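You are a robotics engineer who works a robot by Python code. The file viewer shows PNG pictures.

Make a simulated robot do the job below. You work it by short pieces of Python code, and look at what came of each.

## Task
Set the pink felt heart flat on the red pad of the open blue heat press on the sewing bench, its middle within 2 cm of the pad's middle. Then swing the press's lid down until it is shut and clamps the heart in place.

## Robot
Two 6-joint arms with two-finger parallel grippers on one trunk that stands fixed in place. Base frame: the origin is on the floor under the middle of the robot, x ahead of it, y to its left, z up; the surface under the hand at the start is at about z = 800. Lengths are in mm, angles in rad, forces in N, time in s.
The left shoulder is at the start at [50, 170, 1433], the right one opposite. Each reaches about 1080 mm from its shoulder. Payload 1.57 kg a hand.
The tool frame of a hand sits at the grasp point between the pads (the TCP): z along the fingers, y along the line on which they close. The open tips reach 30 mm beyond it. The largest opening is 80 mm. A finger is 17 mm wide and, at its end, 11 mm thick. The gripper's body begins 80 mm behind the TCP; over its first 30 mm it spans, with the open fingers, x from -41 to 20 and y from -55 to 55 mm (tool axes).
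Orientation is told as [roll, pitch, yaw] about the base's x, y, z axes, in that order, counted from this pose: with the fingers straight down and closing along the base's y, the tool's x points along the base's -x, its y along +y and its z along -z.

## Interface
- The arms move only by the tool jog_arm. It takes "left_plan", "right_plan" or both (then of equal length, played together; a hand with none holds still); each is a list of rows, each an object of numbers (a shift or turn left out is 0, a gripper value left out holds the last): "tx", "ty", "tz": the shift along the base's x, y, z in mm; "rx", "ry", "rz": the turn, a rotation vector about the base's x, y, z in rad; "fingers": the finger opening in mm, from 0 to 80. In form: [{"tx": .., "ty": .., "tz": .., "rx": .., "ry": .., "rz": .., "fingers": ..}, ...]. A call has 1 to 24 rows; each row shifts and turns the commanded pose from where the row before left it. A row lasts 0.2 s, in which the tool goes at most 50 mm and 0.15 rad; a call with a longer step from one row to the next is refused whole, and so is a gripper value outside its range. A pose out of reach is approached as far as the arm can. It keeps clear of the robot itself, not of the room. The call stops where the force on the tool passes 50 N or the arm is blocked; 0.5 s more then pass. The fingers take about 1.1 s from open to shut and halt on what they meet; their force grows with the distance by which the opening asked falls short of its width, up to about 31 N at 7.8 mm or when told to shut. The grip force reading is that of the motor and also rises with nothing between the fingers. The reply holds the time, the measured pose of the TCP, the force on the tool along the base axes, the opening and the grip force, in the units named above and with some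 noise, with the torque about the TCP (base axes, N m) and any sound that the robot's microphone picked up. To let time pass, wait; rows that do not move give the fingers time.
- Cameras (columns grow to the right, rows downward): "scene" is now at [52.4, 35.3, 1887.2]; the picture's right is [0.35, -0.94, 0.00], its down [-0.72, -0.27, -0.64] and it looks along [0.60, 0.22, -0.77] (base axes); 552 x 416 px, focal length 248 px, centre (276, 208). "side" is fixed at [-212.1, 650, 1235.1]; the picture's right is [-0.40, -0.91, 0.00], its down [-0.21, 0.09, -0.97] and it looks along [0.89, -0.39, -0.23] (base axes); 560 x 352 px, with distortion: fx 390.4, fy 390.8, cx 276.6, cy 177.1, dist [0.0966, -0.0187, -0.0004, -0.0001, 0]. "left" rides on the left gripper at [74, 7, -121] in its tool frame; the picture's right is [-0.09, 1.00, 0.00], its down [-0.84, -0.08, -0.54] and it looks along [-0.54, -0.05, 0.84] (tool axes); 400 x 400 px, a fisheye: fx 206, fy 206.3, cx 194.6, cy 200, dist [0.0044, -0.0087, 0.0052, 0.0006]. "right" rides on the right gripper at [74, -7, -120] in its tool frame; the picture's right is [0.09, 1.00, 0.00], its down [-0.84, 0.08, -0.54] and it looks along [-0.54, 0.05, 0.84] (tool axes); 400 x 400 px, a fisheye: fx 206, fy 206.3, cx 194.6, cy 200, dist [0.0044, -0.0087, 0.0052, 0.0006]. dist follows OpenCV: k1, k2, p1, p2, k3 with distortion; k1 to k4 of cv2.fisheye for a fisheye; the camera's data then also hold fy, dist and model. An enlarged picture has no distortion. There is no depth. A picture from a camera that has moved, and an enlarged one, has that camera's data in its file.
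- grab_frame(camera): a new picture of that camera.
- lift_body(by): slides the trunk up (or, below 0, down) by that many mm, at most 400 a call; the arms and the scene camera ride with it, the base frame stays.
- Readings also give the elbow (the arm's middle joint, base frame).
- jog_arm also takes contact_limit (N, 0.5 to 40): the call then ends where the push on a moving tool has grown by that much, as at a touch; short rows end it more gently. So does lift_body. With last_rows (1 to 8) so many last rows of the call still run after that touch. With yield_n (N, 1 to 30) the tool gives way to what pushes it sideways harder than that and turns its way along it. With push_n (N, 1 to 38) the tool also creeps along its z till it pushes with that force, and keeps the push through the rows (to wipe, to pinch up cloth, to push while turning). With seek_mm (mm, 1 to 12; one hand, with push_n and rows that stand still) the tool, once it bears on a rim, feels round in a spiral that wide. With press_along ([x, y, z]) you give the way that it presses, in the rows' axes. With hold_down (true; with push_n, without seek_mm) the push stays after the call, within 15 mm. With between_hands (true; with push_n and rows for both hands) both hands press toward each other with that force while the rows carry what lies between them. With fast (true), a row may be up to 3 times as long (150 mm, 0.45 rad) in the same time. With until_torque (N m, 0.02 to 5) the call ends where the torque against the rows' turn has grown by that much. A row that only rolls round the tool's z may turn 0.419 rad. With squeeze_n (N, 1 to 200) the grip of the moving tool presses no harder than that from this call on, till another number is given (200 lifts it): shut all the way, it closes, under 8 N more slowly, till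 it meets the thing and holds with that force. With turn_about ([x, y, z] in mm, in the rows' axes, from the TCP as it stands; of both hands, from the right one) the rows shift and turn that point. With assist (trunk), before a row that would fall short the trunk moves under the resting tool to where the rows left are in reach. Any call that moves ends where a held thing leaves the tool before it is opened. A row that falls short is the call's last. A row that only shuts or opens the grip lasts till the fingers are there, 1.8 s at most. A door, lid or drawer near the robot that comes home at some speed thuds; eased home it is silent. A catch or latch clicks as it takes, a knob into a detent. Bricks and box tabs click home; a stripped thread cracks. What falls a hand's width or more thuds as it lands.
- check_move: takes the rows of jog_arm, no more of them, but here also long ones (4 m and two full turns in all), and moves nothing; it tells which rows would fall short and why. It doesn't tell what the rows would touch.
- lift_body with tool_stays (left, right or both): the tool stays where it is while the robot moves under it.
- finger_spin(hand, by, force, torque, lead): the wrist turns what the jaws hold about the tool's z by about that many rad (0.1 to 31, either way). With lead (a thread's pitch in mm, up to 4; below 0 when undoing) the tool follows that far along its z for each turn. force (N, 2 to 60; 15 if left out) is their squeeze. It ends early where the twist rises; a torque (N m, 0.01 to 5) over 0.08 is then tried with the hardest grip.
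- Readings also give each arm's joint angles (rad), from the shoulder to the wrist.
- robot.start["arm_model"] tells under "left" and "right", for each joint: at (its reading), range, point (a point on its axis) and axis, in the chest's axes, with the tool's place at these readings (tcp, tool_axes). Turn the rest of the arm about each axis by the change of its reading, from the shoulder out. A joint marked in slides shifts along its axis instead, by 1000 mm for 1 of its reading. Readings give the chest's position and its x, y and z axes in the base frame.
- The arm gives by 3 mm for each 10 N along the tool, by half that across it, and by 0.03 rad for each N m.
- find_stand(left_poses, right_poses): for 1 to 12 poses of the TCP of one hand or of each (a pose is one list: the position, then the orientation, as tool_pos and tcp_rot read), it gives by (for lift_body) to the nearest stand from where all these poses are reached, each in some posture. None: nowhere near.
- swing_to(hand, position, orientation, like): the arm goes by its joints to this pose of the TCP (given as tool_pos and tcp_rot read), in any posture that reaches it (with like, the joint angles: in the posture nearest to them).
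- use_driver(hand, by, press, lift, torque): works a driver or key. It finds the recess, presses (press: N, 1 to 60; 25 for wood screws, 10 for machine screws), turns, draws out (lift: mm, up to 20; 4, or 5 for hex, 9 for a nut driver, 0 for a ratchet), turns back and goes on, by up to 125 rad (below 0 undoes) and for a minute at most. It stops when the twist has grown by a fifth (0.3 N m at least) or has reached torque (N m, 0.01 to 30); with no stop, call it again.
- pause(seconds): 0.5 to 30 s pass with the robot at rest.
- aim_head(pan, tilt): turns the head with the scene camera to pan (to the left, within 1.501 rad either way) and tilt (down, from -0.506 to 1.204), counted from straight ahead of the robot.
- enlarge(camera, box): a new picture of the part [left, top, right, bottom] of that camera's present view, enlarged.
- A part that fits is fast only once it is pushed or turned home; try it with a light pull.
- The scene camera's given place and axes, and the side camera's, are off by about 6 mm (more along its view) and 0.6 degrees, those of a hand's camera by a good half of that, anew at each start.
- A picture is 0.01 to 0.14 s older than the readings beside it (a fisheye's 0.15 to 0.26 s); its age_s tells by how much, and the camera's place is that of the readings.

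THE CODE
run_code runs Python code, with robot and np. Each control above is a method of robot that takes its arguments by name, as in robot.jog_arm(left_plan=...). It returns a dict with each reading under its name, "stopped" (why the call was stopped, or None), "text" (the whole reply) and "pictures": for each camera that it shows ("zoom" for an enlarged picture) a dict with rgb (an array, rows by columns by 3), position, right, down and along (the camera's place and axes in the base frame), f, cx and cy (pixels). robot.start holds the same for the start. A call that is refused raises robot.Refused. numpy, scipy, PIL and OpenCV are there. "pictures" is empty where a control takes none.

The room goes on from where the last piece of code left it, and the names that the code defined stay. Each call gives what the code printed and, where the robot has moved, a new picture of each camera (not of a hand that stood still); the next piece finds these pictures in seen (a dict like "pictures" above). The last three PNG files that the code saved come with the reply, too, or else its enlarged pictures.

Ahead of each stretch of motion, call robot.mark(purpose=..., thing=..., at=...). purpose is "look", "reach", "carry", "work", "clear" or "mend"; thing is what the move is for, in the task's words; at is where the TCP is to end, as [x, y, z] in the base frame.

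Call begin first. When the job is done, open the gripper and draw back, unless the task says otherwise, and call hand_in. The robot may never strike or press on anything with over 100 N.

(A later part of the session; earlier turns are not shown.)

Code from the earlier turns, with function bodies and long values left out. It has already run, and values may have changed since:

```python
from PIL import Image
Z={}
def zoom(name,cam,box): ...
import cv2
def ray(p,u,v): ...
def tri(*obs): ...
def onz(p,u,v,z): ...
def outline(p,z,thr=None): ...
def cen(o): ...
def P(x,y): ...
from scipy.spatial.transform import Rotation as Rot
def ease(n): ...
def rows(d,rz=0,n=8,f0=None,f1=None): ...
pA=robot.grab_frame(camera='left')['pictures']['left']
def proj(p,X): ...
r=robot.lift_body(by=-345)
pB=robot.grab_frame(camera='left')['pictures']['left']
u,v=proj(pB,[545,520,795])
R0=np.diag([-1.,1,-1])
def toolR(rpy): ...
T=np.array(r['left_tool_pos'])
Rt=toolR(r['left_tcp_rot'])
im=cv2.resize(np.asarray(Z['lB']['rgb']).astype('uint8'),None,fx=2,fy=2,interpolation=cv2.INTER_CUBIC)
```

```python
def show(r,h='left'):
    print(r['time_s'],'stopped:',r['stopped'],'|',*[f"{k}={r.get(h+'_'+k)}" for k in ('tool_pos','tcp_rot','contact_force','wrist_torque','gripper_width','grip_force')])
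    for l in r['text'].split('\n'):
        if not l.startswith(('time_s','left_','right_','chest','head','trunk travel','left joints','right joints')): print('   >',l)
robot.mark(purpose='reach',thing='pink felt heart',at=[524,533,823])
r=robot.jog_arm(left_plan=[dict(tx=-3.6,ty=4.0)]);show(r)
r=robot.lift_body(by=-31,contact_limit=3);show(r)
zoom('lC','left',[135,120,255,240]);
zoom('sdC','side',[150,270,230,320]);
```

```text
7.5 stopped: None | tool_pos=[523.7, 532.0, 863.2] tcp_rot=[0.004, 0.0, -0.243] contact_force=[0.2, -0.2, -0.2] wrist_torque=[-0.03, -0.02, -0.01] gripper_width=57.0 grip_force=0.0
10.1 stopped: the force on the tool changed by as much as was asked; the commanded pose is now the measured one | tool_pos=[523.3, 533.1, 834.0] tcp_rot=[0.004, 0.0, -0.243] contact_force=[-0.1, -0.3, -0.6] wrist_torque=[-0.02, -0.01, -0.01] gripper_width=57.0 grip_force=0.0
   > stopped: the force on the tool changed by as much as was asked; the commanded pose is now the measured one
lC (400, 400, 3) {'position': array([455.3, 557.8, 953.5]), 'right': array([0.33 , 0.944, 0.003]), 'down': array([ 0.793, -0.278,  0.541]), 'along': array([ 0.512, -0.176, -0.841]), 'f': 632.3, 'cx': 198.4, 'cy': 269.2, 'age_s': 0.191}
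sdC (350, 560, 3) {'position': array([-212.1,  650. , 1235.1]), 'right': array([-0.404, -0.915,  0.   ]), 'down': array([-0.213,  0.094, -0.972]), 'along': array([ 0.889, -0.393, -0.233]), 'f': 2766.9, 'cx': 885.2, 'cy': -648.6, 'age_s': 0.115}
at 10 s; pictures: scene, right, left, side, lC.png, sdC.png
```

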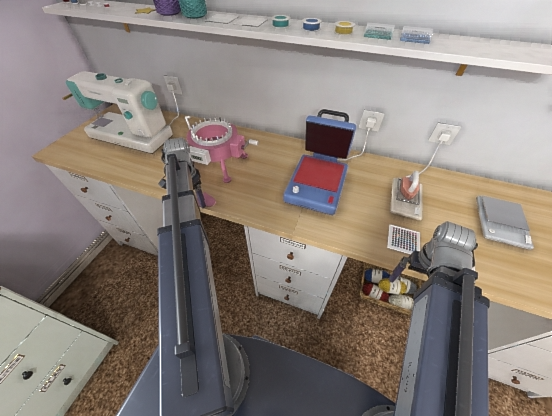

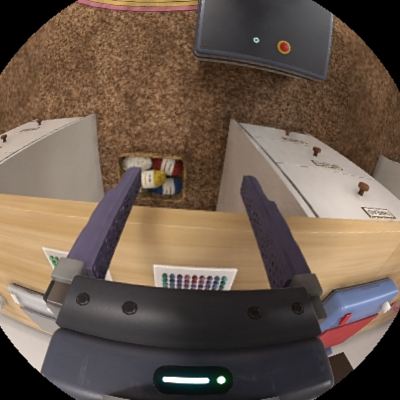

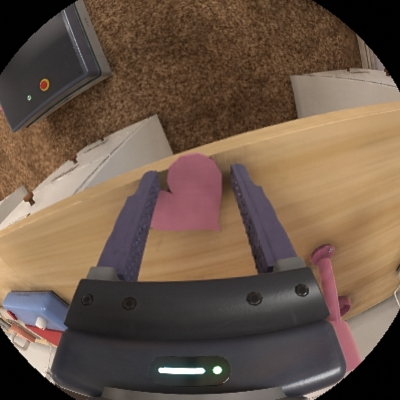

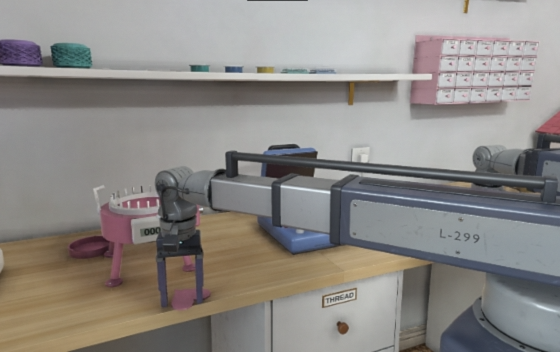

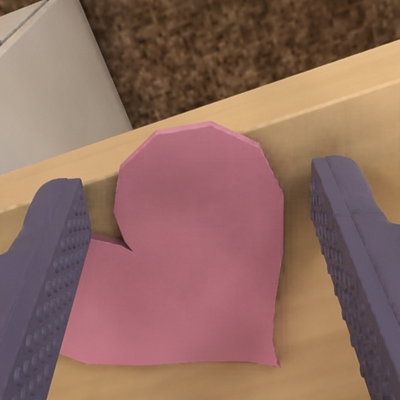

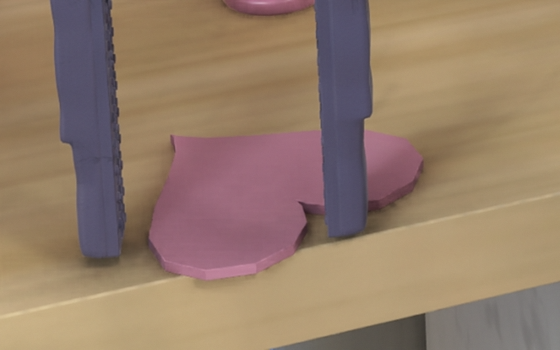

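```python
from scipy.spatial import cKDTree
def icp(a,b,it=40):
    # similarity fit of a onto b, trimmed
    a=a[:,:2].copy();b=b[:,:2];tr=cKDTree(b);S=1;A=0
    for i in range(it):
        d,j=tr.query(a);k=d<=np.quantile(d,0.65)
        p=a[k];q=b[j[k]];pm=p.mean(0);qm=q.mean(0)
        pc=(p-pm)@[1,1j];qc=(q-qm)@[1,1j];c=(np.conj(pc)*qc).sum()/(abs(pc)**2).sum()
        z=((a-pm)@[1,1j])*c;a=np.c_[z.real,z.imag]+qm;S*=abs(c);A+=np.angle(c)
    return S,A,np.median(d)
for z in (795,800,805,808):
    print(z,[ (n,np.round(np.linalg.norm(onz(n,*a,z)-onz(n,*b,z)),1),np.round(np.linalg.norm(onz(n,*a,z)-onz(n,*c,z)),1),onz(n,*b,z)[:2]) for n,a,b,c in (('lA',(291,293),(183,183),(205,86)),('lB',(276,301),(170,210),(187,120)),('lC',(279,366),(132,252),(156,134)),('sc_heart',(269,129),(264,237),(231,275)),('sd_heart',(121,111),(261,184),(216,254)))])
zoom('sdC1','side',[155,293,182,312]);
zoom('sdC2','side',[185,290,212,309]);
```

```text
795 [('lA', np.float64(62.0), np.float64(85.6), array([535.106, 507.746])), ('lB', np.float64(63.1), np.float64(88.1), array([538.879, 508.502])), ('lC', np.float64(63.8), np.float64(88.7), array([539.665, 508.186])), ('sc_heart', np.float64(60.7), np.float64(81.1), array([539.532, 507.097])), ('sd_heart', np.float64(61.1), np.float64(84.2), array([540.806, 509.568]))]
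800 [('lA', np.float64(61.4), np.float64(84.8), array([534.392, 508.165])), ('lB', np.float64(61.4), np.float64(85.7), array([536.778, 509.668])), ('lC', np.float64(61.8), np.float64(85.9), array([537.004, 509.751])), ('sc_heart', np.float64(60.5), np.float64(80.7), array([537.302, 504.937])), ('sd_heart', np.float64(60.4), np.float64(83.3), array([532.252, 511.163]))]
805 [('lA', np.float64(60.8), np.float64(84.0), array([533.678, 508.584])), ('lB', np.float64(59.8), np.float64(83.4), array([534.678, 510.834])), ('lC', np.float64(59.8), np.float64(83.1), array([534.342, 511.317])), ('sc_heart', np.float64(60.2), np.float64(80.4), array([535.072, 502.777])), ('sd_heart', np.float64(59.7), np.float64(82.3), array([523.698, 512.758]))]
808 [('lA', np.float64(60.5), np.float64(83.5), array([533.25 , 508.836])), ('lB', np.float64(58.8), np.float64(82.0), array([533.417, 511.533])), ('lC', np.float64(58.6), np.float64(81.4), array([532.746, 512.256])), ('sc_heart', np.float64(60.0), np.float64(80.1), array([533.734, 501.481])), ('sd_heart', np.float64(59.3), np.float64(81.7), array([518.566, 513.716]))]
sdC1 (350, 560, 3) {'position': array([-212.1,  650. , 1235.1]), 'right': array([-0.404, -0.915,  0.   ]), 'down': array([-0.213,  0.094, -0.972]), 'along': array([ 0.889, -0.393, -0.233]), 'f': 6298.4, 'cx': 1995.5, 'cy': -1814.4, 'age_s': 0.115}
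sdC2 (350, 560, 3) {'position': array([-212.1,  650. , 1235.1]), 'right': array([-0.404, -0.915,  0.   ]), 'down': array([-0.213,  0.094, -0.972]), 'along': array([ 0.889, -0.393, -0.233]), 'f': 6298.4, 'cx': 1524.6, 'cy': -1773.6, 'age_s': 0.115}
at 10 s; pictures: sdC1.png, sdC2.png
```

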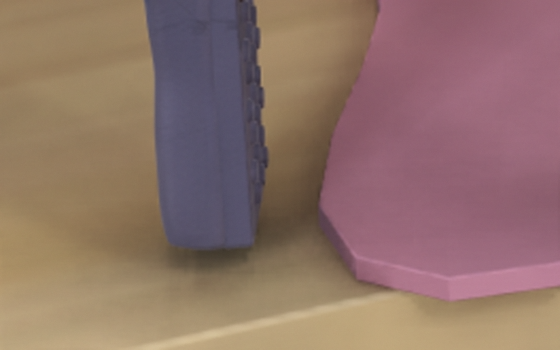

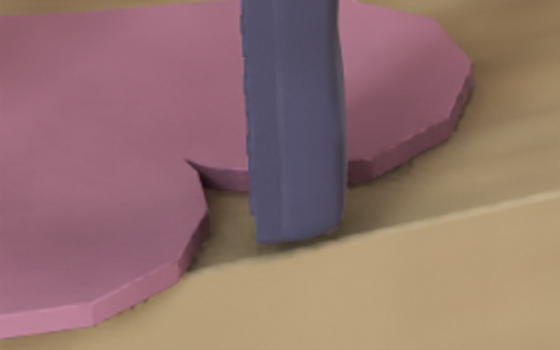

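```python
print('tip+',tri(('lC',312,159),('sdC1',252,247)))
print('tip-',tri(('lC',81,178),('sdC2',257,243)))
print('notch',tri(('lC',132,252),('sdC2',184,159)))
print('v1 top',tri(('lC',156,134),('sdC2',92,304)))
print('v2 top',tri(('lC',213,126),('sdC1',450,277)))
print('v2 bot',tri(('lC',212,121),('sdC1',450,300)))
print('v3 top',tri(('lC',259,146),('sdC1',357,259)))
print('v3 bot',tri(('lC',257,141),('sdC1',357,281)))
zoom('lC1','left',[140,155,190,205]);
zoom('lC2','left',[200,150,250,200]);
```

```text
tip+ (array([527.422, 564.21 , 797.359]), [0.6, 0.6])
tip- (array([511.904, 506.032, 798.411]), [0.7, 0.7])
notch (array([538.613, 509.591, 796.74 ]), [0.8, 0.8])
v1 top (array([507.485, 528.505, 797.468]), [0.1, 0.1])
v2 top (array([510.324, 542.524, 797.305]), [0.4, 0.4])
v2 bot (array([510.028, 542.585, 794.313]), [0.3, 0.3])
v3 top (array([519.499, 552.272, 797.127]), [0.3, 0.3])
v3 bot (array([519.199, 552.279, 794.239]), [0.1, 0.1])
lC1 (400, 400, 3) {'position': array([455.3, 557.8, 953.5]), 'right': array([0.33 , 0.944, 0.003]), 'down': array([ 0.793, -0.278,  0.541]), 'along': array([ 0.512, -0.176, -0.841]), 'f': 1492.2, 'cx': 421.9, 'cy': 350.9, 'age_s': 0.191}
lC2 (400, 400, 3) {'position': array([455.3, 557.8, 953.5]), 'right': array([0.33 , 0.944, 0.003]), 'down': array([ 0.793, -0.278,  0.541]), 'along': array([ 0.512, -0.176, -0.841]), 'f': 1492.2, 'cx': -29.9, 'cy': 389.0, 'age_s': 0.191}
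at 10 s; pictures: lC1.png, lC2.png
```

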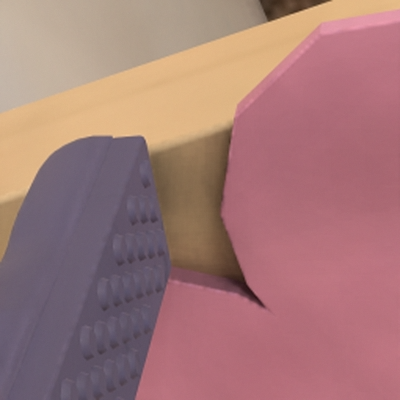

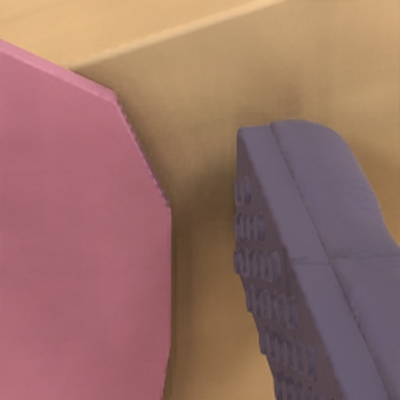

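```python
def avg(n=12,h='left'):
    rs=[robot.grab_frame(camera='side') for i in range(n)]
    out={}
    for k in ('tool_pos','tcp_rot','contact_force','wrist_torque'):
        if h+'_'+k in rs[0]:
            a=np.array([q[h+'_'+k] for q in rs]);out[k]=a.mean(0);print(k,a.mean(0),a.std(0))
    if not out: print(rs[0].keys(),rs[0]['text'])
    return out
a0=avg()
r=robot.lift_body(by=-2,contact_limit=10);show(r)
a1=avg()
zoom('sdD','side',[155,280,215,317]);
zoom('lD','left',[135,120,255,240]);
```

```text
dict_keys(['stopped', 'text', 'taken', 'pictures']) taken
11.1 stopped: the force on the tool changed by as much as was asked; the commanded pose is now the measured one | tool_pos=[523.3, 532.3, 833.3] tcp_rot=[0.0, 0.0, -0.243] contact_force=[1.0, 0.6, 3.8] wrist_torque=[-0.09, 0.0, -0.02] gripper_width=56.9 grip_force=0.0
   > stopped: the force on the tool changed by as much as was asked; the commanded pose is now the measured one
dict_keys(['stopped', 'text', 'taken', 'pictures']) taken
sdD (350, 560, 3) {'position': array([-212.1,  650. , 1235.1]), 'right': array([-0.404, -0.915,  0.   ]), 'down': array([-0.213,  0.094, -0.972]), 'along': array([ 0.889, -0.393, -0.233]), 'f': 3700.0, 'cx': 1135.6, 'cy': -958.5, 'age_s': 0.113}
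lD (400, 400, 3) {'position': array([456. , 558.1, 954. ]), 'right': array([ 0.329,  0.944, -0.001]), 'down': array([ 0.793, -0.276,  0.543]), 'along': array([ 0.512, -0.179, -0.84 ]), 'f': 632.3, 'cx': 198.4, 'cy': 269.2, 'age_s': 0.224}
at 11 s; pictures: scene, side, sdD.png, lD.png
```

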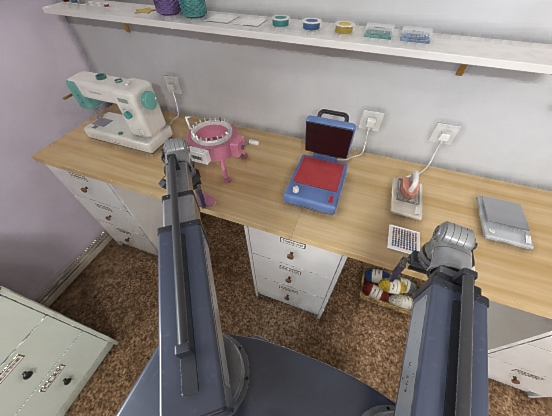

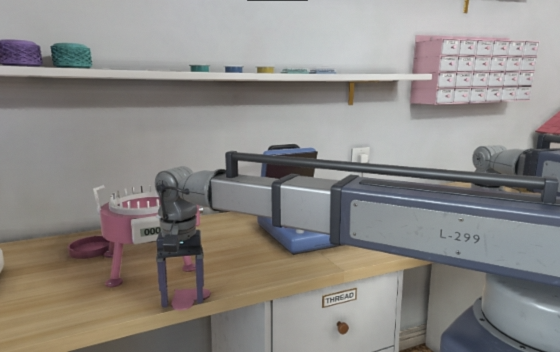

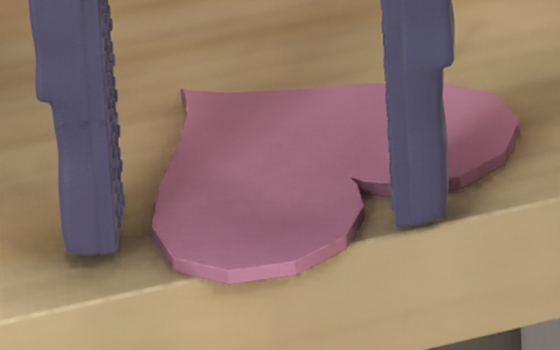

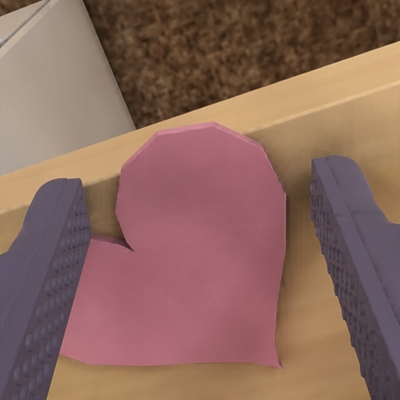

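```python
from scipy.optimize import least_squares
zt=803.3
fc=np.array([onz('lC1',145,136,zt-0.5),onz('lC1',169,262,zt-0.5),onz('lC2',238,128,zt-0.5),onz('lC2',235,258,zt-0.5)])
print(fc,fc.mean(0),np.linalg.norm(fc[0]-fc[1]),np.linalg.norm(fc[0]-fc[2]))
def tcp_of(p):
    if isinstance(p,str): p=Z[p]
    Ct=np.array([Z['l_heart'][k] for k in('right','down','along')]).T
    Rs=toolR([0.002,0.001,0.0]);C=Rs.T@Ct
    Rn=np.array([p[k] for k in('right','down','along')]).T@np.linalg.inv(C)
    return p['position']-Rn@[74,7,-121],Rn
print('tcp by cam',tcp_of('lC')[0],tcp_of('lD')[0],tcp_of('lB')[0],tcp_of('l_heart')[0])
def heart(N):
    t=np.arange(N)*2*np.pi/N
    return np.c_[16*np.sin(t)**3,13*np.cos(t)-5*np.cos(2*t)-2*np.cos(3*t)-np.cos(4*t)]
def place(H,q):
    c,s=np.cos(q[2]),np.sin(q[2]);return (H*q[3])@np.array([[c,s],[-s,c]])+q[:2]
def sd(poly,pts):
    return np.array([cv2.pointPolygonTest((poly-500).astype(np.float32),(float(x-500),float(y-500)),True) for x,y in pts[:,:2]])
oA=outline('lA',zt)[::3]
for N in (24,26,28,30,32,36):
    f=least_squares(lambda q:sd(place(heart(N),q),oA),[546,514,np.radians(116),2.8],diff_step=1e-4,loss='soft_l1',f_scale=.3)
    print(N,f.x,np.degrees(f.x[2]),np.abs(f.fun).mean())
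V=np.array([onz('lD',*p,zt)[:2] for p in [(134,252),(116,211),(121,166),(157,134),(215,127),(261,146),(286,195),(282,368)]])
print(V)
```

```text
[[510.433 506.746 802.8  ]
 [525.793 502.636 802.8  ]
 [524.942 564.555 802.8  ]
 [540.26  560.475 802.8  ]] [525.357 533.603 802.8  ] 15.899859115339734 59.60240906134411
tcp by cam [525.458 533.775 832.399] [526.23  533.671 833.008] [529.858 528.688 862.613] [ 311.279  588.742 1208.912]
24 [546.366 514.77    2.029   2.794] 116.25919571353991 0.16502017585357964
26 [546.42  514.765   2.028   2.788] 116.16983407479523 0.29889151371937955
28 [546.429 514.778   2.028   2.786] 116.20589644091058 0.22830706585652435
30 [546.486 514.805   2.029   2.781] 116.24456264889223 0.24200312816518546
32 [546.534 514.832   2.028   2.778] 116.20321096106578 0.2304793373722913
36 [546.556 514.845   2.028   2.775] 116.21250518783268 0.22767791603059234
[[536.593 510.89 ]
 [523.11  511.236]
 [511.579 517.588]
 [506.608 529.431]
 [509.645 543.658]
 [518.182 553.032]
 [533.495 555.453]
 [591.613 538.662]]
at 11 s; pictures: none, as the robot has not moved
```

```python
H=heart(24)
idx=[0,2,3,4,5,6,7,12]
print(place(H,[546.4,514.8,2.029,2.8])[:13])
idx=[0,2,3,4,5,6,7,12]
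f=least_squares(lambda q:(place(H,q)[idx]-V).ravel(),[546,514,2.03,2.8]);print(f.x,np.degrees(f.x[2]),f.fun)
qH=f.x.copy();qH[3]=90/32
poly=place(H,qH)
from scipy.spatial import ConvexHull
hull=poly[ConvexHull(poly).vertices]
for i in range(len(hull)):
    a,b=hull[i],hull[(i+1)%len(hull)];e=b-a;n=np.array([e[1],-e[0]])/np.linalg.norm(e)
    print(a,b,'len %.1f normal %.1f width %.1f'%(np.linalg.norm(e),np.degrees(np.arctan2(n[1],n[0])),np.ptp(hull@n)))
print(cen(np.c_[poly,poly[:,0]]),cen(np.c_[hull,hull[:,0]]))
```

```text
[[533.844 508.607]
 [530.204 507.678]
 [520.674 508.355]
 [510.248 514.63 ]
 [504.65  526.654]
 [506.922 540.347]
 [516.539 550.025]
 [530.923 552.185]
 [547.34  547.709]
 [563.518 540.904]
 [577.217 536.243]
 [586.167 535.28 ]
 [589.09  535.855]]
[548.783 517.532   2.027   2.825] 116.11714817687327 [-0.493  0.425 -0.298 -0.144  0.729 -0.141  0.082  0.16  -0.631 -0.256  0.557  0.11  -0.237 -0.165  0.29   0.011]
[532.608 477.05 ] [544.895 470.46 ] len 13.9 normal -118.2 width 82.2
[544.895 470.46 ] [558.491 472.175] len 13.7 normal -82.8 width 85.4
[558.491 472.175] [569.031 482.293] len 14.6 normal -46.2 width 85.7
[569.031 482.293] [575.539 498.098] len 17.1 normal -22.4 width 78.6
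[575.539 498.098] [591.713 538.58 ] len 43.6 normal -21.8 width 78.4
[591.713 538.58 ] [549.805 550.586] len 43.6 normal 74.0 width 78.4
[549.805 550.586] [533.326 555.121] len 17.1 normal 74.6 width 78.6
[533.326 555.121] [518.872 552.985] len 14.6 normal 98.4 width 85.7
[518.872 552.985] [509.189 543.288] len 13.7 normal 135.0 width 85.4
[509.189 543.288] [506.875 529.539] len 13.9 normal 170.4 width 82.2
[506.875 529.539] [512.468 517.448] len 13.3 normal -155.2 width 80.8
[512.468 517.448] [526.476 488.877] len 31.8 normal -153.9 width 80.5
[526.476 488.877] [532.608 477.05 ] len 13.3 normal -152.6 width 80.8
(array([547.124, 516.719]), 4369.505445301533) (array([547.157, 516.735]), 4719.362882274203)
at 11 s; pictures: none, as the robot has not moved
```

```python
yaw=np.radians(-16);ex=np.array([-np.cos(yaw),-np.sin(yaw)]);ey=np.array([-np.sin(yaw),np.cos(yaw)])
A=np.array([532.608,477.05]);uo=(hull@ey).max()
wc=A@ex-4+8.5;uc=uo-76.4/2
G=wc*ex+uc*ey
cur=tcp_of('lD')[0][:2]+[-0.1,-0.2]
d=G-cur;print(G,d)
robot.mark(purpose='mend',thing='pink felt heart',at=[float(G[0]-2),float(G[1]),830])
r=robot.lift_body(by=4);show(r)
r=robot.jog_arm(left_plan=rows(d,yaw+0.243,3,f1=80));show(r)
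zoom('lE','left',[125,115,265,245]);
def overlay(name,z,op=80,q=None):
    p=Z[name];T,Rt=tcp_of(p);T=T+[-0.1,-0.2,0]
    im=cv2.resize(np.asarray(p['rgb']).astype('uint8'),None,fx=2,fy=2,interpolation=cv2.INTER_CUBIC)
    for sy in (-1,1):
        for zz,c in ((z,(0,255,0)),(T[2]-30,(255,255,0))):
            pts=[]
            for x,y in ((8.5,op/2),(8.5,op/2+11),(-8.5,op/2+11),(-8.5,op/2)):
                X=T+Rt@[x,sy*y,30];X[2]=zz;pts.append(proj(p,X)*2+.5)
            cv2.polylines(im,[np.round(pts).astype(np.int32)],True,c,1)
    if q is not None:
        pl=place(H,q);hl=pl[ConvexHull(pl).vertices]
        cv2.polylines(im,[np.round([proj(p,[x,y,z])*2+.5 for x,y in hl]).astype(np.int32)],True,(0,255,255),1)
    Image.fromarray(im).save('ov.png');print('tcp',T)
overlay('lE',zt,80,qH)
```

```text
[538.547 514.086] [ 12.416 -19.385]
11.7 stopped: None | tool_pos=[523.4, 531.8, 836.8] tcp_rot=[0.004, -0.001, -0.243] contact_force=[0.8, -0.3, 0.2] wrist_torque=[0.02, 0.02, 0.01] gripper_width=56.9 grip_force=0.0
12.8 stopped: None | tool_pos=[536.5, 513.4, 836.4] tcp_rot=[0.001, 0.003, -0.277] contact_force=[0.6, -1.0, 0.3] wrist_torque=[-0.02, -0.01, 0.0] gripper_width=80.1 grip_force=0.1
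lE (400, 400, 3) {'position': array([468.1, 540.2, 958.1]), 'right': array([0.361, 0.932, 0.001]), 'down': array([ 0.786, -0.305,  0.538]), 'along': array([ 0.502, -0.194, -0.843]), 'f': 532.0, 'cx': 198.4, 'cy': 259.7, 'age_s': 0.208}
tcp [536.853 513.574 836.738]
at 13 s; pictures: scene, right, left, side, lE.png, ov.png
```

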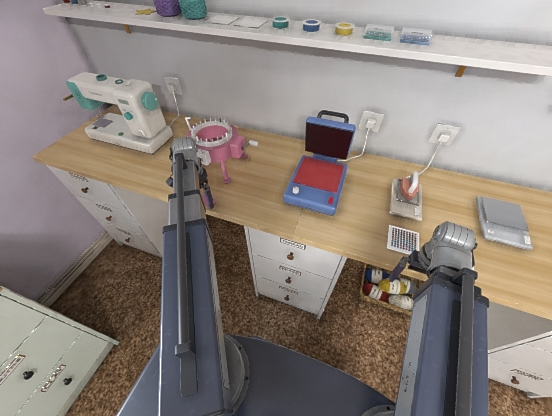

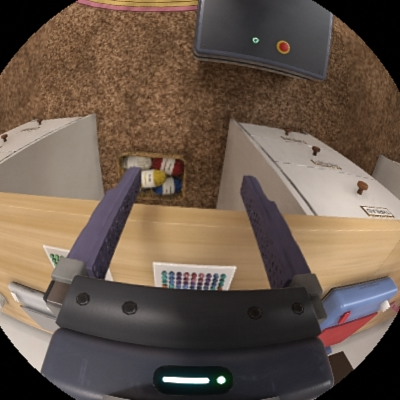

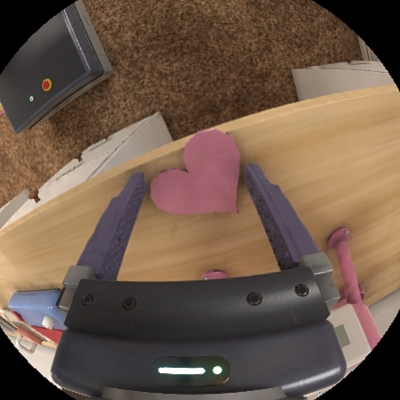

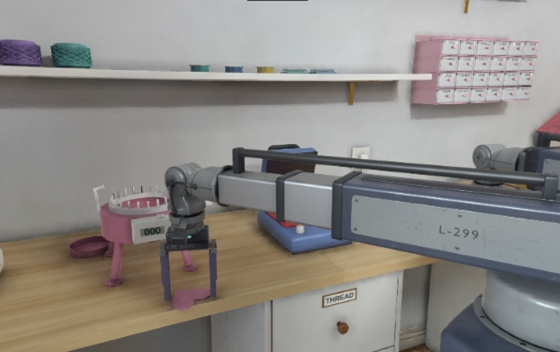

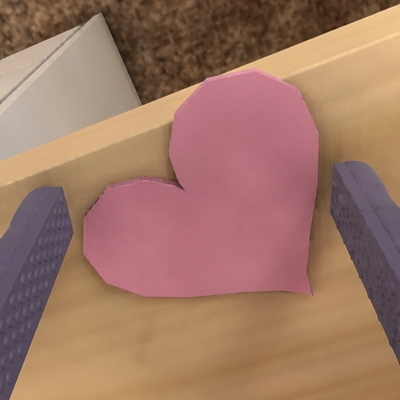

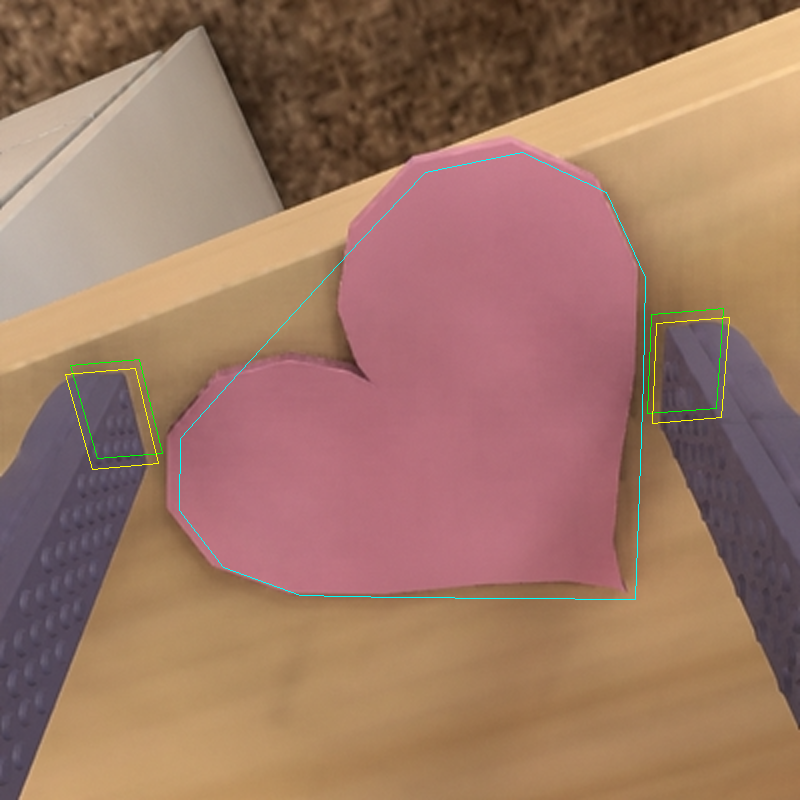

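```python
robot.mark(purpose='reach',thing='pink felt heart',at=[536.5,513.4,830])
r=robot.lift_body(by=-7,contact_limit=3);show(r)
zoom('sdE','side',[150,275,230,320]);
zoom('lE2','left',[125,115,265,245]);print(tcp_of('lE2')[0])
```

```text
13.8 stopped: None | tool_pos=[537.7, 513.2, 830.4] tcp_rot=[0.001, 0.003, -0.277] contact_force=[-0.1, 0.0, 0.4] wrist_torque=[0.02, 0.01, 0.01] gripper_width=80.1 grip_force=0.2
sdE (350, 560, 3) {'position': array([-212.1,  650. , 1235.1]), 'right': array([-0.404, -0.915,  0.   ]), 'down': array([-0.213,  0.094, -0.972]), 'along': array([ 0.889, -0.393, -0.233]), 'f': 2776.9, 'cx': 887.1, 'cy': -669.0, 'age_s': 0.117}
lE2 (400, 400, 3) {'position': array([468.7, 539.4, 951.3]), 'right': array([0.361, 0.933, 0.001]), 'down': array([ 0.784, -0.304,  0.54 ]), 'along': array([ 0.504, -0.194, -0.841]), 'f': 532.0, 'cx': 198.4, 'cy': 259.7, 'age_s': 0.194}
[537.855 512.887 830.116]
at 14 s; pictures: scene, right, left, side, sdE.png, lE2.png
```

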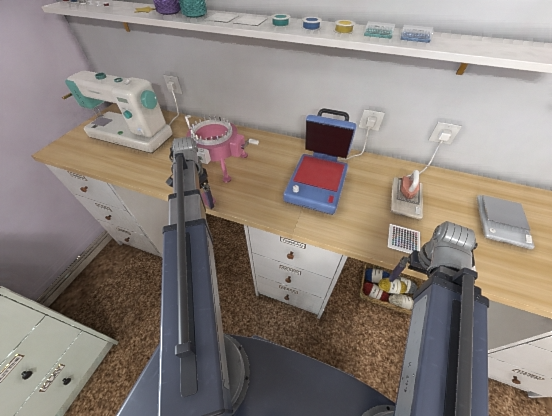

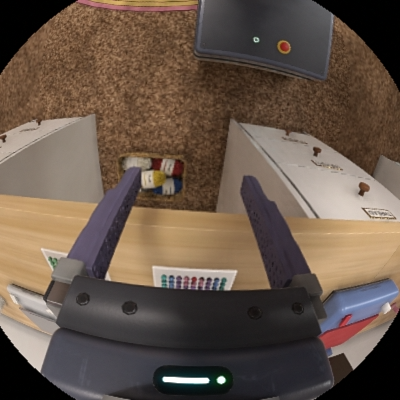

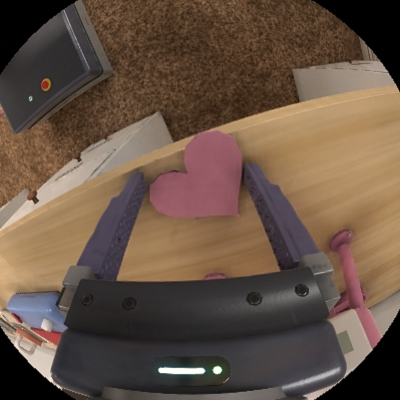

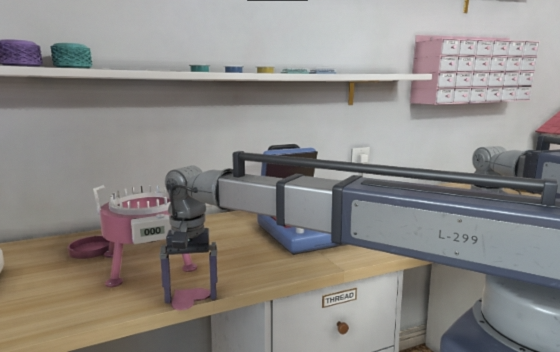

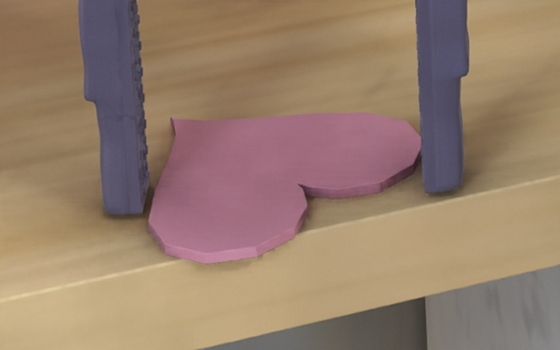

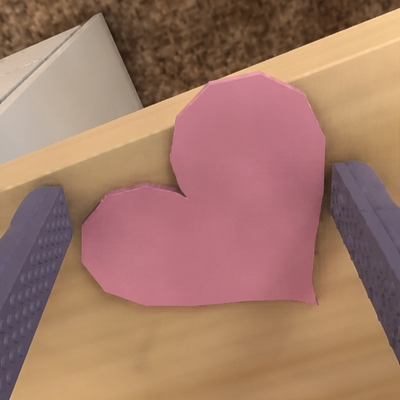

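```python
r=robot.jog_arm(left_plan=[dict(fingers=0)],squeeze_n=10);show(r)
zoom('lF','left',[125,115,265,245]);
if r['left_gripper_width']>68:
    robot.mark(purpose='carry',thing='pink felt heart',at=[778,128,886])
    r=robot.lift_body(by=95);show(r)
    zoom('lG','left',[125,115,265,245]);
    zoom('sdG','side',[145,235,225,285]);
```

```text
14.8 stopped: None | tool_pos=[538.0, 513.1, 830.5] tcp_rot=[0.001, 0.001, -0.278] contact_force=[-0.2, -0.2, -0.5] wrist_torque=[-0.01, -0.04, 0.04] gripper_width=75.3 grip_force=8.1
lF (400, 400, 3) {'position': array([468.8, 539.4, 951.2]), 'right': array([0.361, 0.933, 0.001]), 'down': array([ 0.783, -0.304,  0.542]), 'along': array([ 0.506, -0.195, -0.84 ]), 'f': 532.0, 'cx': 198.4, 'cy': 259.7, 'age_s': 0.206}
16.4 stopped: None | tool_pos=[537.4, 512.2, 925.0] tcp_rot=[0.001, 0.003, -0.278] contact_force=[-0.1, -0.6, 0.0] wrist_torque=[0.02, -0.02, -0.04] gripper_width=75.3 grip_force=8.1
lG (400, 400, 3) {'position': array([ 469.4,  540.2, 1044.8]), 'right': array([0.362, 0.932, 0.001]), 'down': array([ 0.784, -0.305,  0.54 ]), 'along': array([ 0.504, -0.195, -0.842]), 'f': 532.0, 'cx': 198.4, 'cy': 259.7, 'age_s': 0.191}
sdG (350, 560, 3) {'position': array([-212.1,  650. , 1235.1]), 'right': array([-0.404, -0.915,  0.   ]), 'down': array([-0.213,  0.094, -0.972]), 'along': array([ 0.889, -0.393, -0.233]), 'f': 2749.3, 'cx': 917.9, 'cy': -402.8, 'age_s': 0.115}
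at 16 s; pictures: scene, right, left, side, lF.png, lG.png, sdG.png
```

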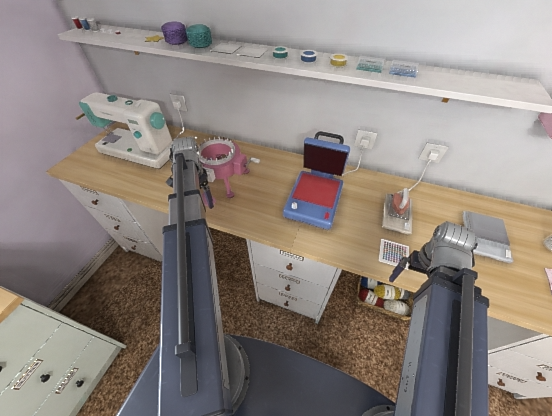

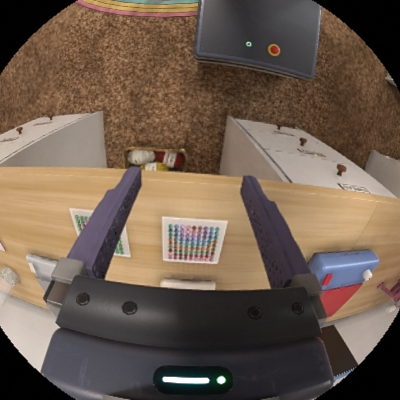

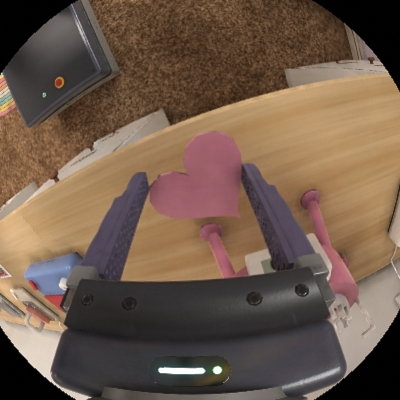

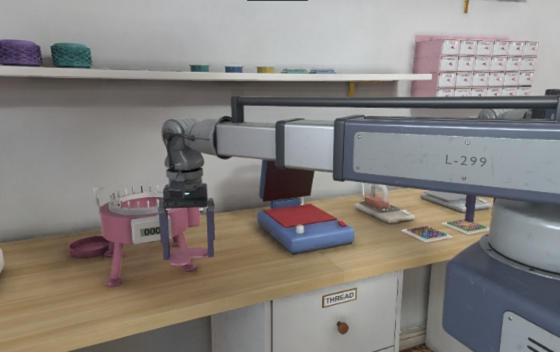

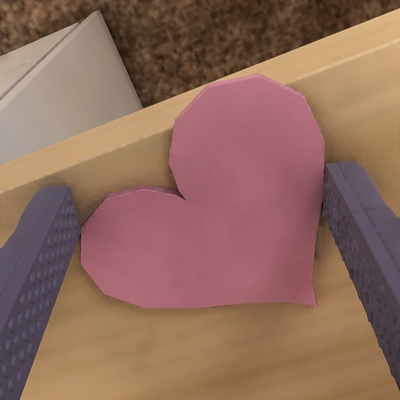

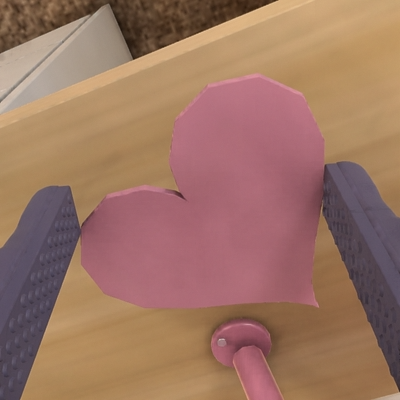

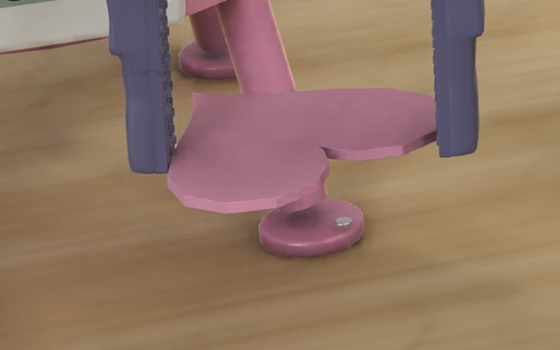

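```python
cam_of=lambda n:{'sc':0,'sd':1,'l':2,'r':3}['sc' if n.startswith('sc') else 'sd' if n.startswith('sd') else n[0]]
def corr(n,E):
    p=dict(Z[n]);e=E[cam_of(n)];C=np.array([p['right'],p['down'],p['along']]).T
    p['position']=p['position']+C@e[:3];C=C@Rot.from_rotvec(e[3:]).as_matrix()
    p['right'],p['down'],p['along']=C.T;return p
OBS={
'tip':[('sc_heart',269,129),('sd_heart',121,111),('l_heart',276,290),('lA',291,293),('lB',276,301),('lC',279,366)],
'notch':[('sc_heart',264,237),('sd_heart',261,184),('l_heart',195,185),('lA',183,183),('lB',170,210),('lC',132,252)],
'padFL':[('sc_press',176,266),('sd_press',226,248),('r_press',181,181),('sc_press2',177,277)],
'padFR':[('sc_press',321,308),('sd_press',366,224),('r_press',76,172),('sc_press2',333,315)],
'padBL':[('sc_press',216,165),('sd_press',168,203),('r_press',136,271),('sc_press2',219,187)],
'padBR':[('sc_press',350,200),('sd_press',297,186),('r_press',48,263),('sc_press2',359,219)],
'plTL':[('sc_lid',95,162),('sd_lid',177,80),('r_lid',349,190),('sc_press2',222,68)],
'plTR':[('sc_lid',416,246),('sd_lid',415,63),('r_lid',112,176),('sc_press2',391,101)],
'plBL':[('sc_lid',98,297),('sd_lid',158,300),('r_lid',192,131),('sc_press2',221,166)],
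'plBR':[('sc_lid',384,375),('sd_lid',381,272),('r_lid',25,119),('sc_press2',366,198)],
'hL':[('sc_lid',203,82),('sd_lid',196,46),('r_lid',249,268),('sc_press2',276,33)],
'hR':[('sc_lid',371,120),('sd_lid',315,40),('r_lid',135,263),('sc_press2',364,47)],
'knob':[('sc_press',183,296),('sd_press',266,245),('r_press',185,151),('sc_press2',186,301)],
}
KNOWN=[('sd_rhand',(216,329),[728.3-8,-163.4+41.3,1178.5],2),('sd_rhand',(276,327),[728.3-8,-163.4-41.3,1178.5],2),
('sd_ltips',(324,275),[309.3-8,589.3+41.3,1179],1.5),('sd_ltips2',(264,249),[309.3-8,589.3-41.3,1179],1.5)]
def unpack(x): return x[:24].reshape(4,6),dict(zip(OBS,x[24:].reshape(-1,3)))
def res(x):
    E,X=unpack(x);out=[];cache={}
    g=lambda n:cache.setdefault(n,None) or cache.__setitem__(n,corr(n,E)) or cache[n]
    for k,ob in OBS.items():
        for n,u,v in ob:
            o,d=ray(g(n),u,v);out+=list(np.cross(X[k]-o,d)/(2.0 if n.startswith('sc') else 1.0))
    for n,uv,Pk,s in KNOWN:
        o,d=ray(g(n),*uv);out+=list(np.cross(np.array(Pk)-o,d)/s)
    out+=[(X['tip'][2]-803.3)/.5,(X['notch'][2]-803.3)/.5]
    for k,zv in ZK.items(): out.append((X[k][2]-zv)/.5)
    for i,s in enumerate((1,1,.35,.55)): out+=list(E[i]/(s*np.array([4,4,7,.007,.007,.007])))
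    return np.array(out)
ZK={}
def ba():
    x0=np.r_[np.zeros(24),np.ravel([tri(*o)[0] for o in OBS.values()])]
    f=least_squares(res,x0,loss='soft_l1',x_scale='jac');E,X=unpack(f.x);print(E,np.sqrt((f.fun**2).mean()))
    for k,v in X.items(): print(k,v)
    print('pad',np.mean([X[k] for k in X if k.startswith('pad')],0));return E,X
E,X=ba()
T,Rt=tcp_of('lG')
o=outline('lG',T[2]-27)
Vg=np.array([onz('lG',*p,T[2]-27)[:2] for p in [(187,201),(169,166),(175,122),(208,85),(260,76),(305,96),(325,142),(319,307),(81,226),(82,264),(106,295)]])
f=least_squares(lambda q:(place(H,q)[[0,2,3,4,5,6,7,12,20,19,18]]-Vg).ravel(),[546,514,2.03,2.8]);print(f.x,np.abs(f.fun).max())
pl=place(H,f.x);cc=cen(np.c_[pl,pl[:,0]])[0];bb=place(np.array([[0,-2.55]]),f.x)[0]
print('centroid in tool',Rt.T@(np.r_[cc,T[2]]-T),'bbox centre',Rt.T@(np.r_[bb,T[2]]-T))
```

```text
[[-0.917 -0.099 -5.732  0.002 -0.003  0.004]
 [ 0.849  1.24  -4.533  0.007  0.     0.004]
 [-0.25   0.307  2.113  0.002  0.007  0.   ]
 [-0.042 -1.291  4.128  0.003 -0.003  0.003]] 0.6070149884314042
tip [589.772 538.564 803.318]
notch [535.791 511.423 803.289]
padFL [716.068 214.063 852.794]
padFR [717.616  43.857 853.639]
padBL [876.406 213.994 854.258]
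padBR [875.052  44.729 854.012]
plTL [ 838.174  214.223 1036.099]
plTR [ 839.992   43.865 1035.484]
plBL [877.616 213.719 882.84 ]
plBR [879.024  44.971 881.979]
hL [ 906.908  172.993 1045.318]
hR [ 908.94    84.04  1044.876]
knob [674.023 189.597 865.573]
pad [796.286 129.161 853.676]
[549.293 516.888   2.034   2.848] 0.9323363807651504
centroid in tool [-8.142  4.801 -0.001] bbox centre [-14.879  10.969   0.008]
at 16 s; pictures: none, as the robot has not moved
```

```python
plan=rows([781-537.6,121.5-512.7],0.01+0.278,16)
c=robot.check_move(left_plan=plan)['text'];print(c)
if 'every row' in c:
    robot.mark(purpose='carry',thing='pink felt heart',at=[781,121.5,884])
    r=robot.jog_arm(left_plan=plan);show(r)
    zoom('lH','left',[95,85,295,285]);
    zoom('sdH','side',[240,135,370,265]);
```

```text
every row is in reach
19.9 stopped: None | tool_pos=[780.3, 122.4, 923.6] tcp_rot=[0.003, 0.003, 0.005] contact_force=[0.4, -0.1, 0.8] wrist_torque=[0.0, -0.02, 0.03] gripper_width=75.3 grip_force=8.2
lH (400, 400, 3) {'position': array([ 707.8,  127.8, 1044.7]), 'right': array([0.087, 0.996, 0.002]), 'down': array([ 0.838, -0.075,  0.541]), 'along': array([ 0.539, -0.045, -0.841]), 'f': 334.6, 'cx': 198.9, 'cy': 234.7, 'age_s': 0.208}
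sdH (350, 560, 3) {'position': array([-212.1,  650. , 1235.1]), 'right': array([-0.404, -0.915,  0.   ]), 'down': array([-0.213,  0.094, -0.972]), 'along': array([ 0.889, -0.393, -0.233]), 'f': 1056.1, 'cx': 203.7, 'cy': 113.4, 'age_s': 0.132}
at 20 s; pictures: scene, left, side, lH.png, sdH.png
```

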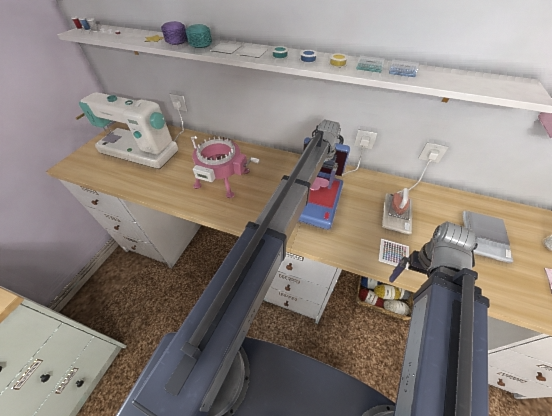

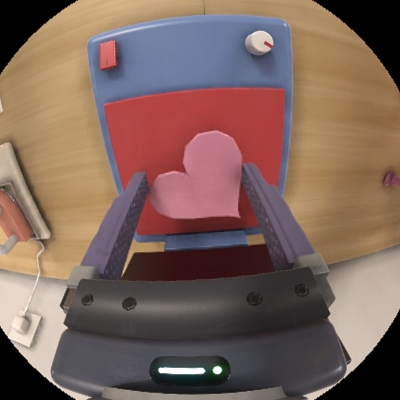

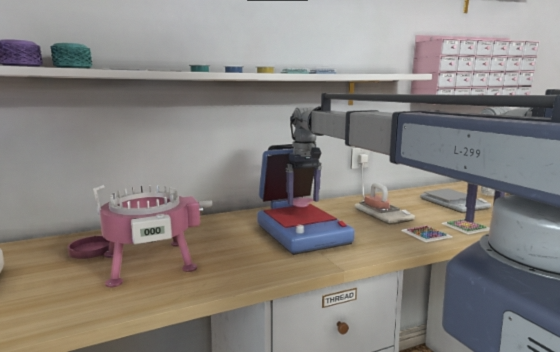

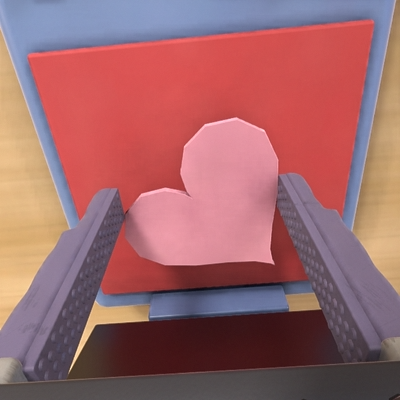

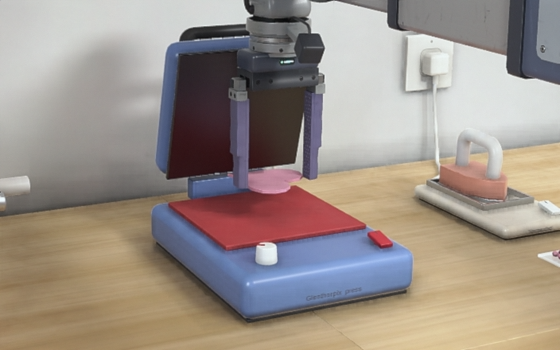

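```python
FR=onz('lH',28,55,855);FL=onz('lH',374,21,855);BM=onz('lH',205,287,855)
print(FR,FL,BM,np.linalg.norm(FR-FL))
pc=np.array([((FR[0]+FL[0])/2+BM[0])/2,(FR[1]+FL[1])/2]);T,Rt=tcp_of('lH')
hc=(T+Rt@[-11.5,7.9,30])[:2];print(pc,hc)
if np.linalg.norm(pc-hc)<8:
    r=robot.lift_body(by=-42,contact_limit=2.5);show(r)
    zoom('lI','left',[85,75,305,295]);print(tcp_of('lI')[0])
    zoom('sdI','side',[260,190,345,240]);
```

```text
[715.246  41.752 855.   ] [715.758 211.646 855.   ] [876.191 118.088 855.   ] 169.89455861554285
[795.846 126.699] [793.087 129.849]
23.0 stopped: the force on the tool changed by as much as was asked; the commanded pose is now the measured one | tool_pos=[781.6, 120.5, 886.6] tcp_rot=[0.001, 0.002, 0.005] contact_force=[0.7, -0.2, 0.5] wrist_torque=[-0.02, 0.02, 0.05] gripper_width=75.3 grip_force=8.2
   > stopped: the force on the tool changed by as much as was asked; the commanded pose is now the measured one
lI (400, 400, 3) {'position': array([ 708.6,  127.9, 1007.1]), 'right': array([0.088, 0.996, 0.   ]), 'down': array([ 0.837, -0.074,  0.542]), 'along': array([ 0.54 , -0.048, -0.84 ]), 'f': 289.8, 'cx': 198.9, 'cy': 232.9, 'age_s': 0.194}
[782.65  121.502 886.08 ]
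sdI (350, 560, 3) {'position': array([-212.1,  650. , 1235.1]), 'right': array([-0.404, -0.915,  0.   ]), 'down': array([-0.213,  0.094, -0.972]), 'along': array([ 0.889, -0.393, -0.233]), 'f': 2578.0, 'cx': 109.3, 'cy': -74.6, 'age_s': 0.117}
at 23 s; pictures: scene, right, left, side, lI.png, sdI.png
```

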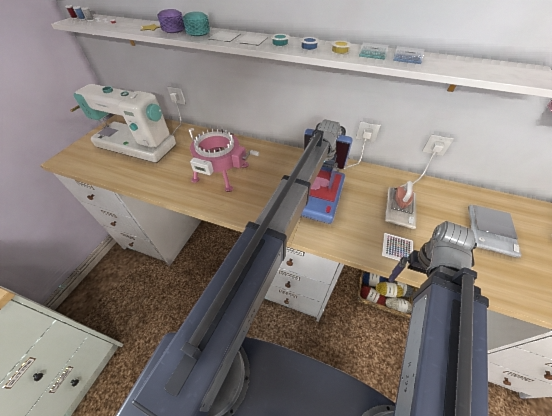

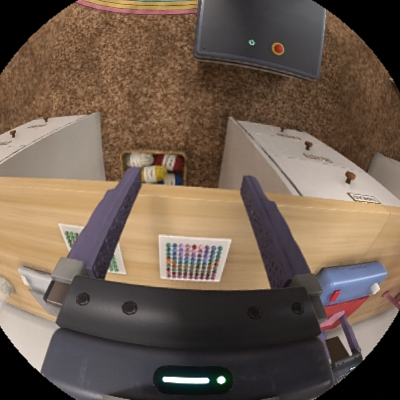

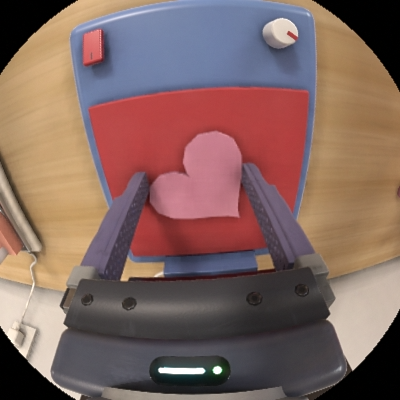

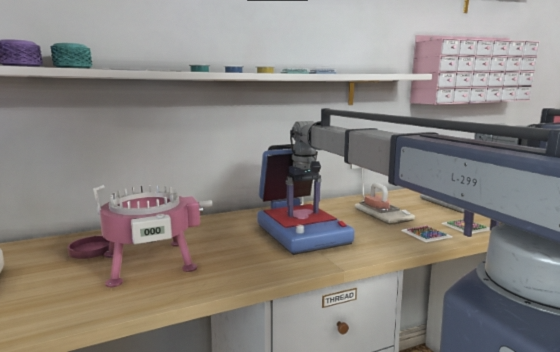

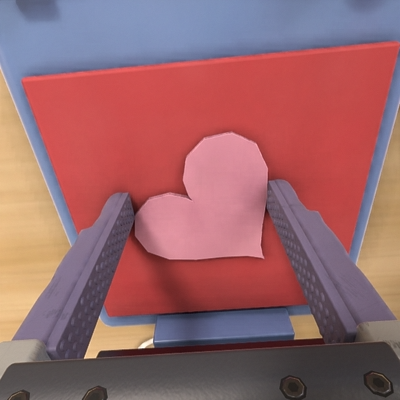

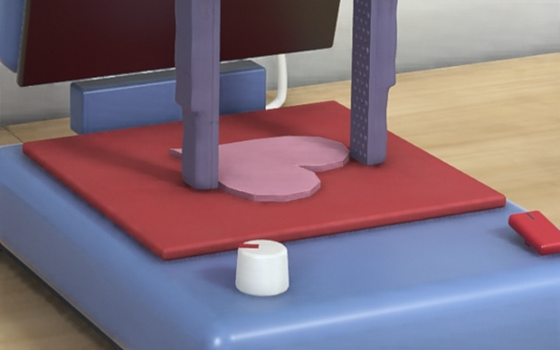

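```python
OBS['padFR']+= [('lH',28,55),('lI',21,79)];OBS['padFL']+=[('lH',374,21)]
OBS['plBR']+= [('lH',96,325)];OBS['plBL']+=[('lH',321,310)]
OBS['blkTL']=[('sd_lid',202,303),('sc_lid',155,316),('lH',288,307),('lI',295,335)][0:1]+[('lH',288,307),('lI',295,335)]
ZK={k:856.1 for k in OBS if k.startswith('pad')}
E,X=ba()
for k in list(Z): Z[k+'_c']=corr(k,E)
xz=lambda v:np.array([v[0],v[2]])
pt=xz((X['plTL']+X['plTR'])/2);pb=xz((X['plBL']+X['plBR'])/2)
phi0=np.arctan2(pt[1]-pb[1],pb[0]-pt[0]);print('open',np.degrees(phi0),np.linalg.norm(pt-pb))
padc=np.mean([X[k] for k in X if k.startswith('pad')],0)
def R2(a): return np.array([[np.cos(a),np.sin(a)],[-np.sin(a),np.cos(a)]])
for zc in (856,859):
    h=np.linalg.solve(np.eye(2)-R2(phi0),(pt+pb)/2-R2(phi0)@[padc[0],zc]);print('hinge',zc,h)
def ony(n,u,v,y):
    o,d=ray(n,u,v);return o+d*(y-o[1])/d[1]
def line2(n,u,v):
    o,d=ray(n+'_c',u,v);o=xz(o);d=xz(d);d/=np.linalg.norm(d);nn=np.array([-d[1],d[0]]);return nn,nn@o
# bar: tangent rays (upper +, lower -)
Ls=[(line2('sc_lid',297,83),1),(line2('sc_lid',290,111),-1),(line2('sd_lid',255,30),1),(line2('r_lid',192,280),1),(line2('r_lid',192,259),-1),(line2('sc_press2',322,29),1),(line2('sc_press2',320,45),-1)]
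Am=np.array([[*n,s] for (n,c),s in Ls]);bm=np.array([c for (n,c),s in Ls]);sol=np.linalg.lstsq(Am,bm,rcond=None)[0];print('bar x,z,r',sol,Am@sol-bm)
for a in (('sc_lid',280,151),('r_lid',220,227),('sd_lid',280,51),('sc_press2',314,61)):
    n,c=line2(*a);print(a,n,'shell tangent rel. bar',c-n@sol[:2])
for a,b in ((('sc_shelf',200,154),('sd_shelf',178,148)),(('sc_shelf',198,165),('sd_shelf',178,165))):
    (n1,c1),(n2,c2)=line2(*a),line2(*b);print('shelf',np.linalg.solve([n1,n2],[c1,c2]))
for Lw in (214,217,220,223,226):
    a=1.1
    pl=[dict(tx=-40)]+[dict(rx=-a/10,tz=Lw*(np.cos(a*i/10)-np.cos(a*(i+1)/10))) for i in range(10)]
    print(Lw,robot.check_move(left_plan=pl)['text'][:170])
```

```text
[[-1.104 -0.838 -7.089  0.002 -0.002  0.005]
 [ 0.188  2.814 -4.937  0.01   0.001  0.005]
 [ 0.211  1.322  0.528  0.001  0.008 -0.001]
 [-0.109 -1.031  1.915  0.003 -0.005  0.007]] 1.121359476921753
tip [591.48  538.67  803.418]
notch [537.147 511.375 803.378]
padFL [716.46  213.141 855.75 ]
padFR [716.859  43.809 855.941]
padBL [877.118 212.989 856.102]
padBR [875.006  43.696 856.089]
plTL [ 838.828  213.241 1037.941]
plTR [ 839.955   42.886 1037.452]
plBL [878.759 211.828 884.454]
plBR [879.195  44.03  884.063]
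hL [ 907.446  171.83  1047.265]
hR [ 909.122   82.852 1046.873]
knob [674.552 188.981 867.053]
blkTL [882.173 179.338 877.32 ]
pad [796.361 128.409 855.97 ]
open 75.53355936458198 158.46235350923575
hinge 856 [895.522 867.945]
hinge 859 [893.585 869.445]
bar x,z,r [ 911.52  1048.037    7.623] [ 0.571  0.493  0.412 -0.332 -0.078 -0.629 -0.393]
('sc_lid', 280, 151) [0.717 0.697] shell tangent rel. bar -29.858170556106415
('r_lid', 220, 227) [0.794 0.608] shell tangent rel. bar -32.88023705102523
('sd_lid', 280, 51) [0.169 0.986] shell tangent rel. bar -8.2185214604483
('sc_press2', 314, 61) [0.52  0.854] shell tangent rel. bar -23.61157749713675
shelf [ 919.097 1274.042]
shelf [ 925.752 1250.251]
214 every row is in reach
217 every row is in reach
220 every row is in reach
223 every row is in reach
226 left hand would fall short: row 11 (row 11: the arm can't take that pose from this posture; short by 24.0 mm and 0.105 rad; no clear posture reaches the last pose from he
at 23 s; pictures: scene, side
```

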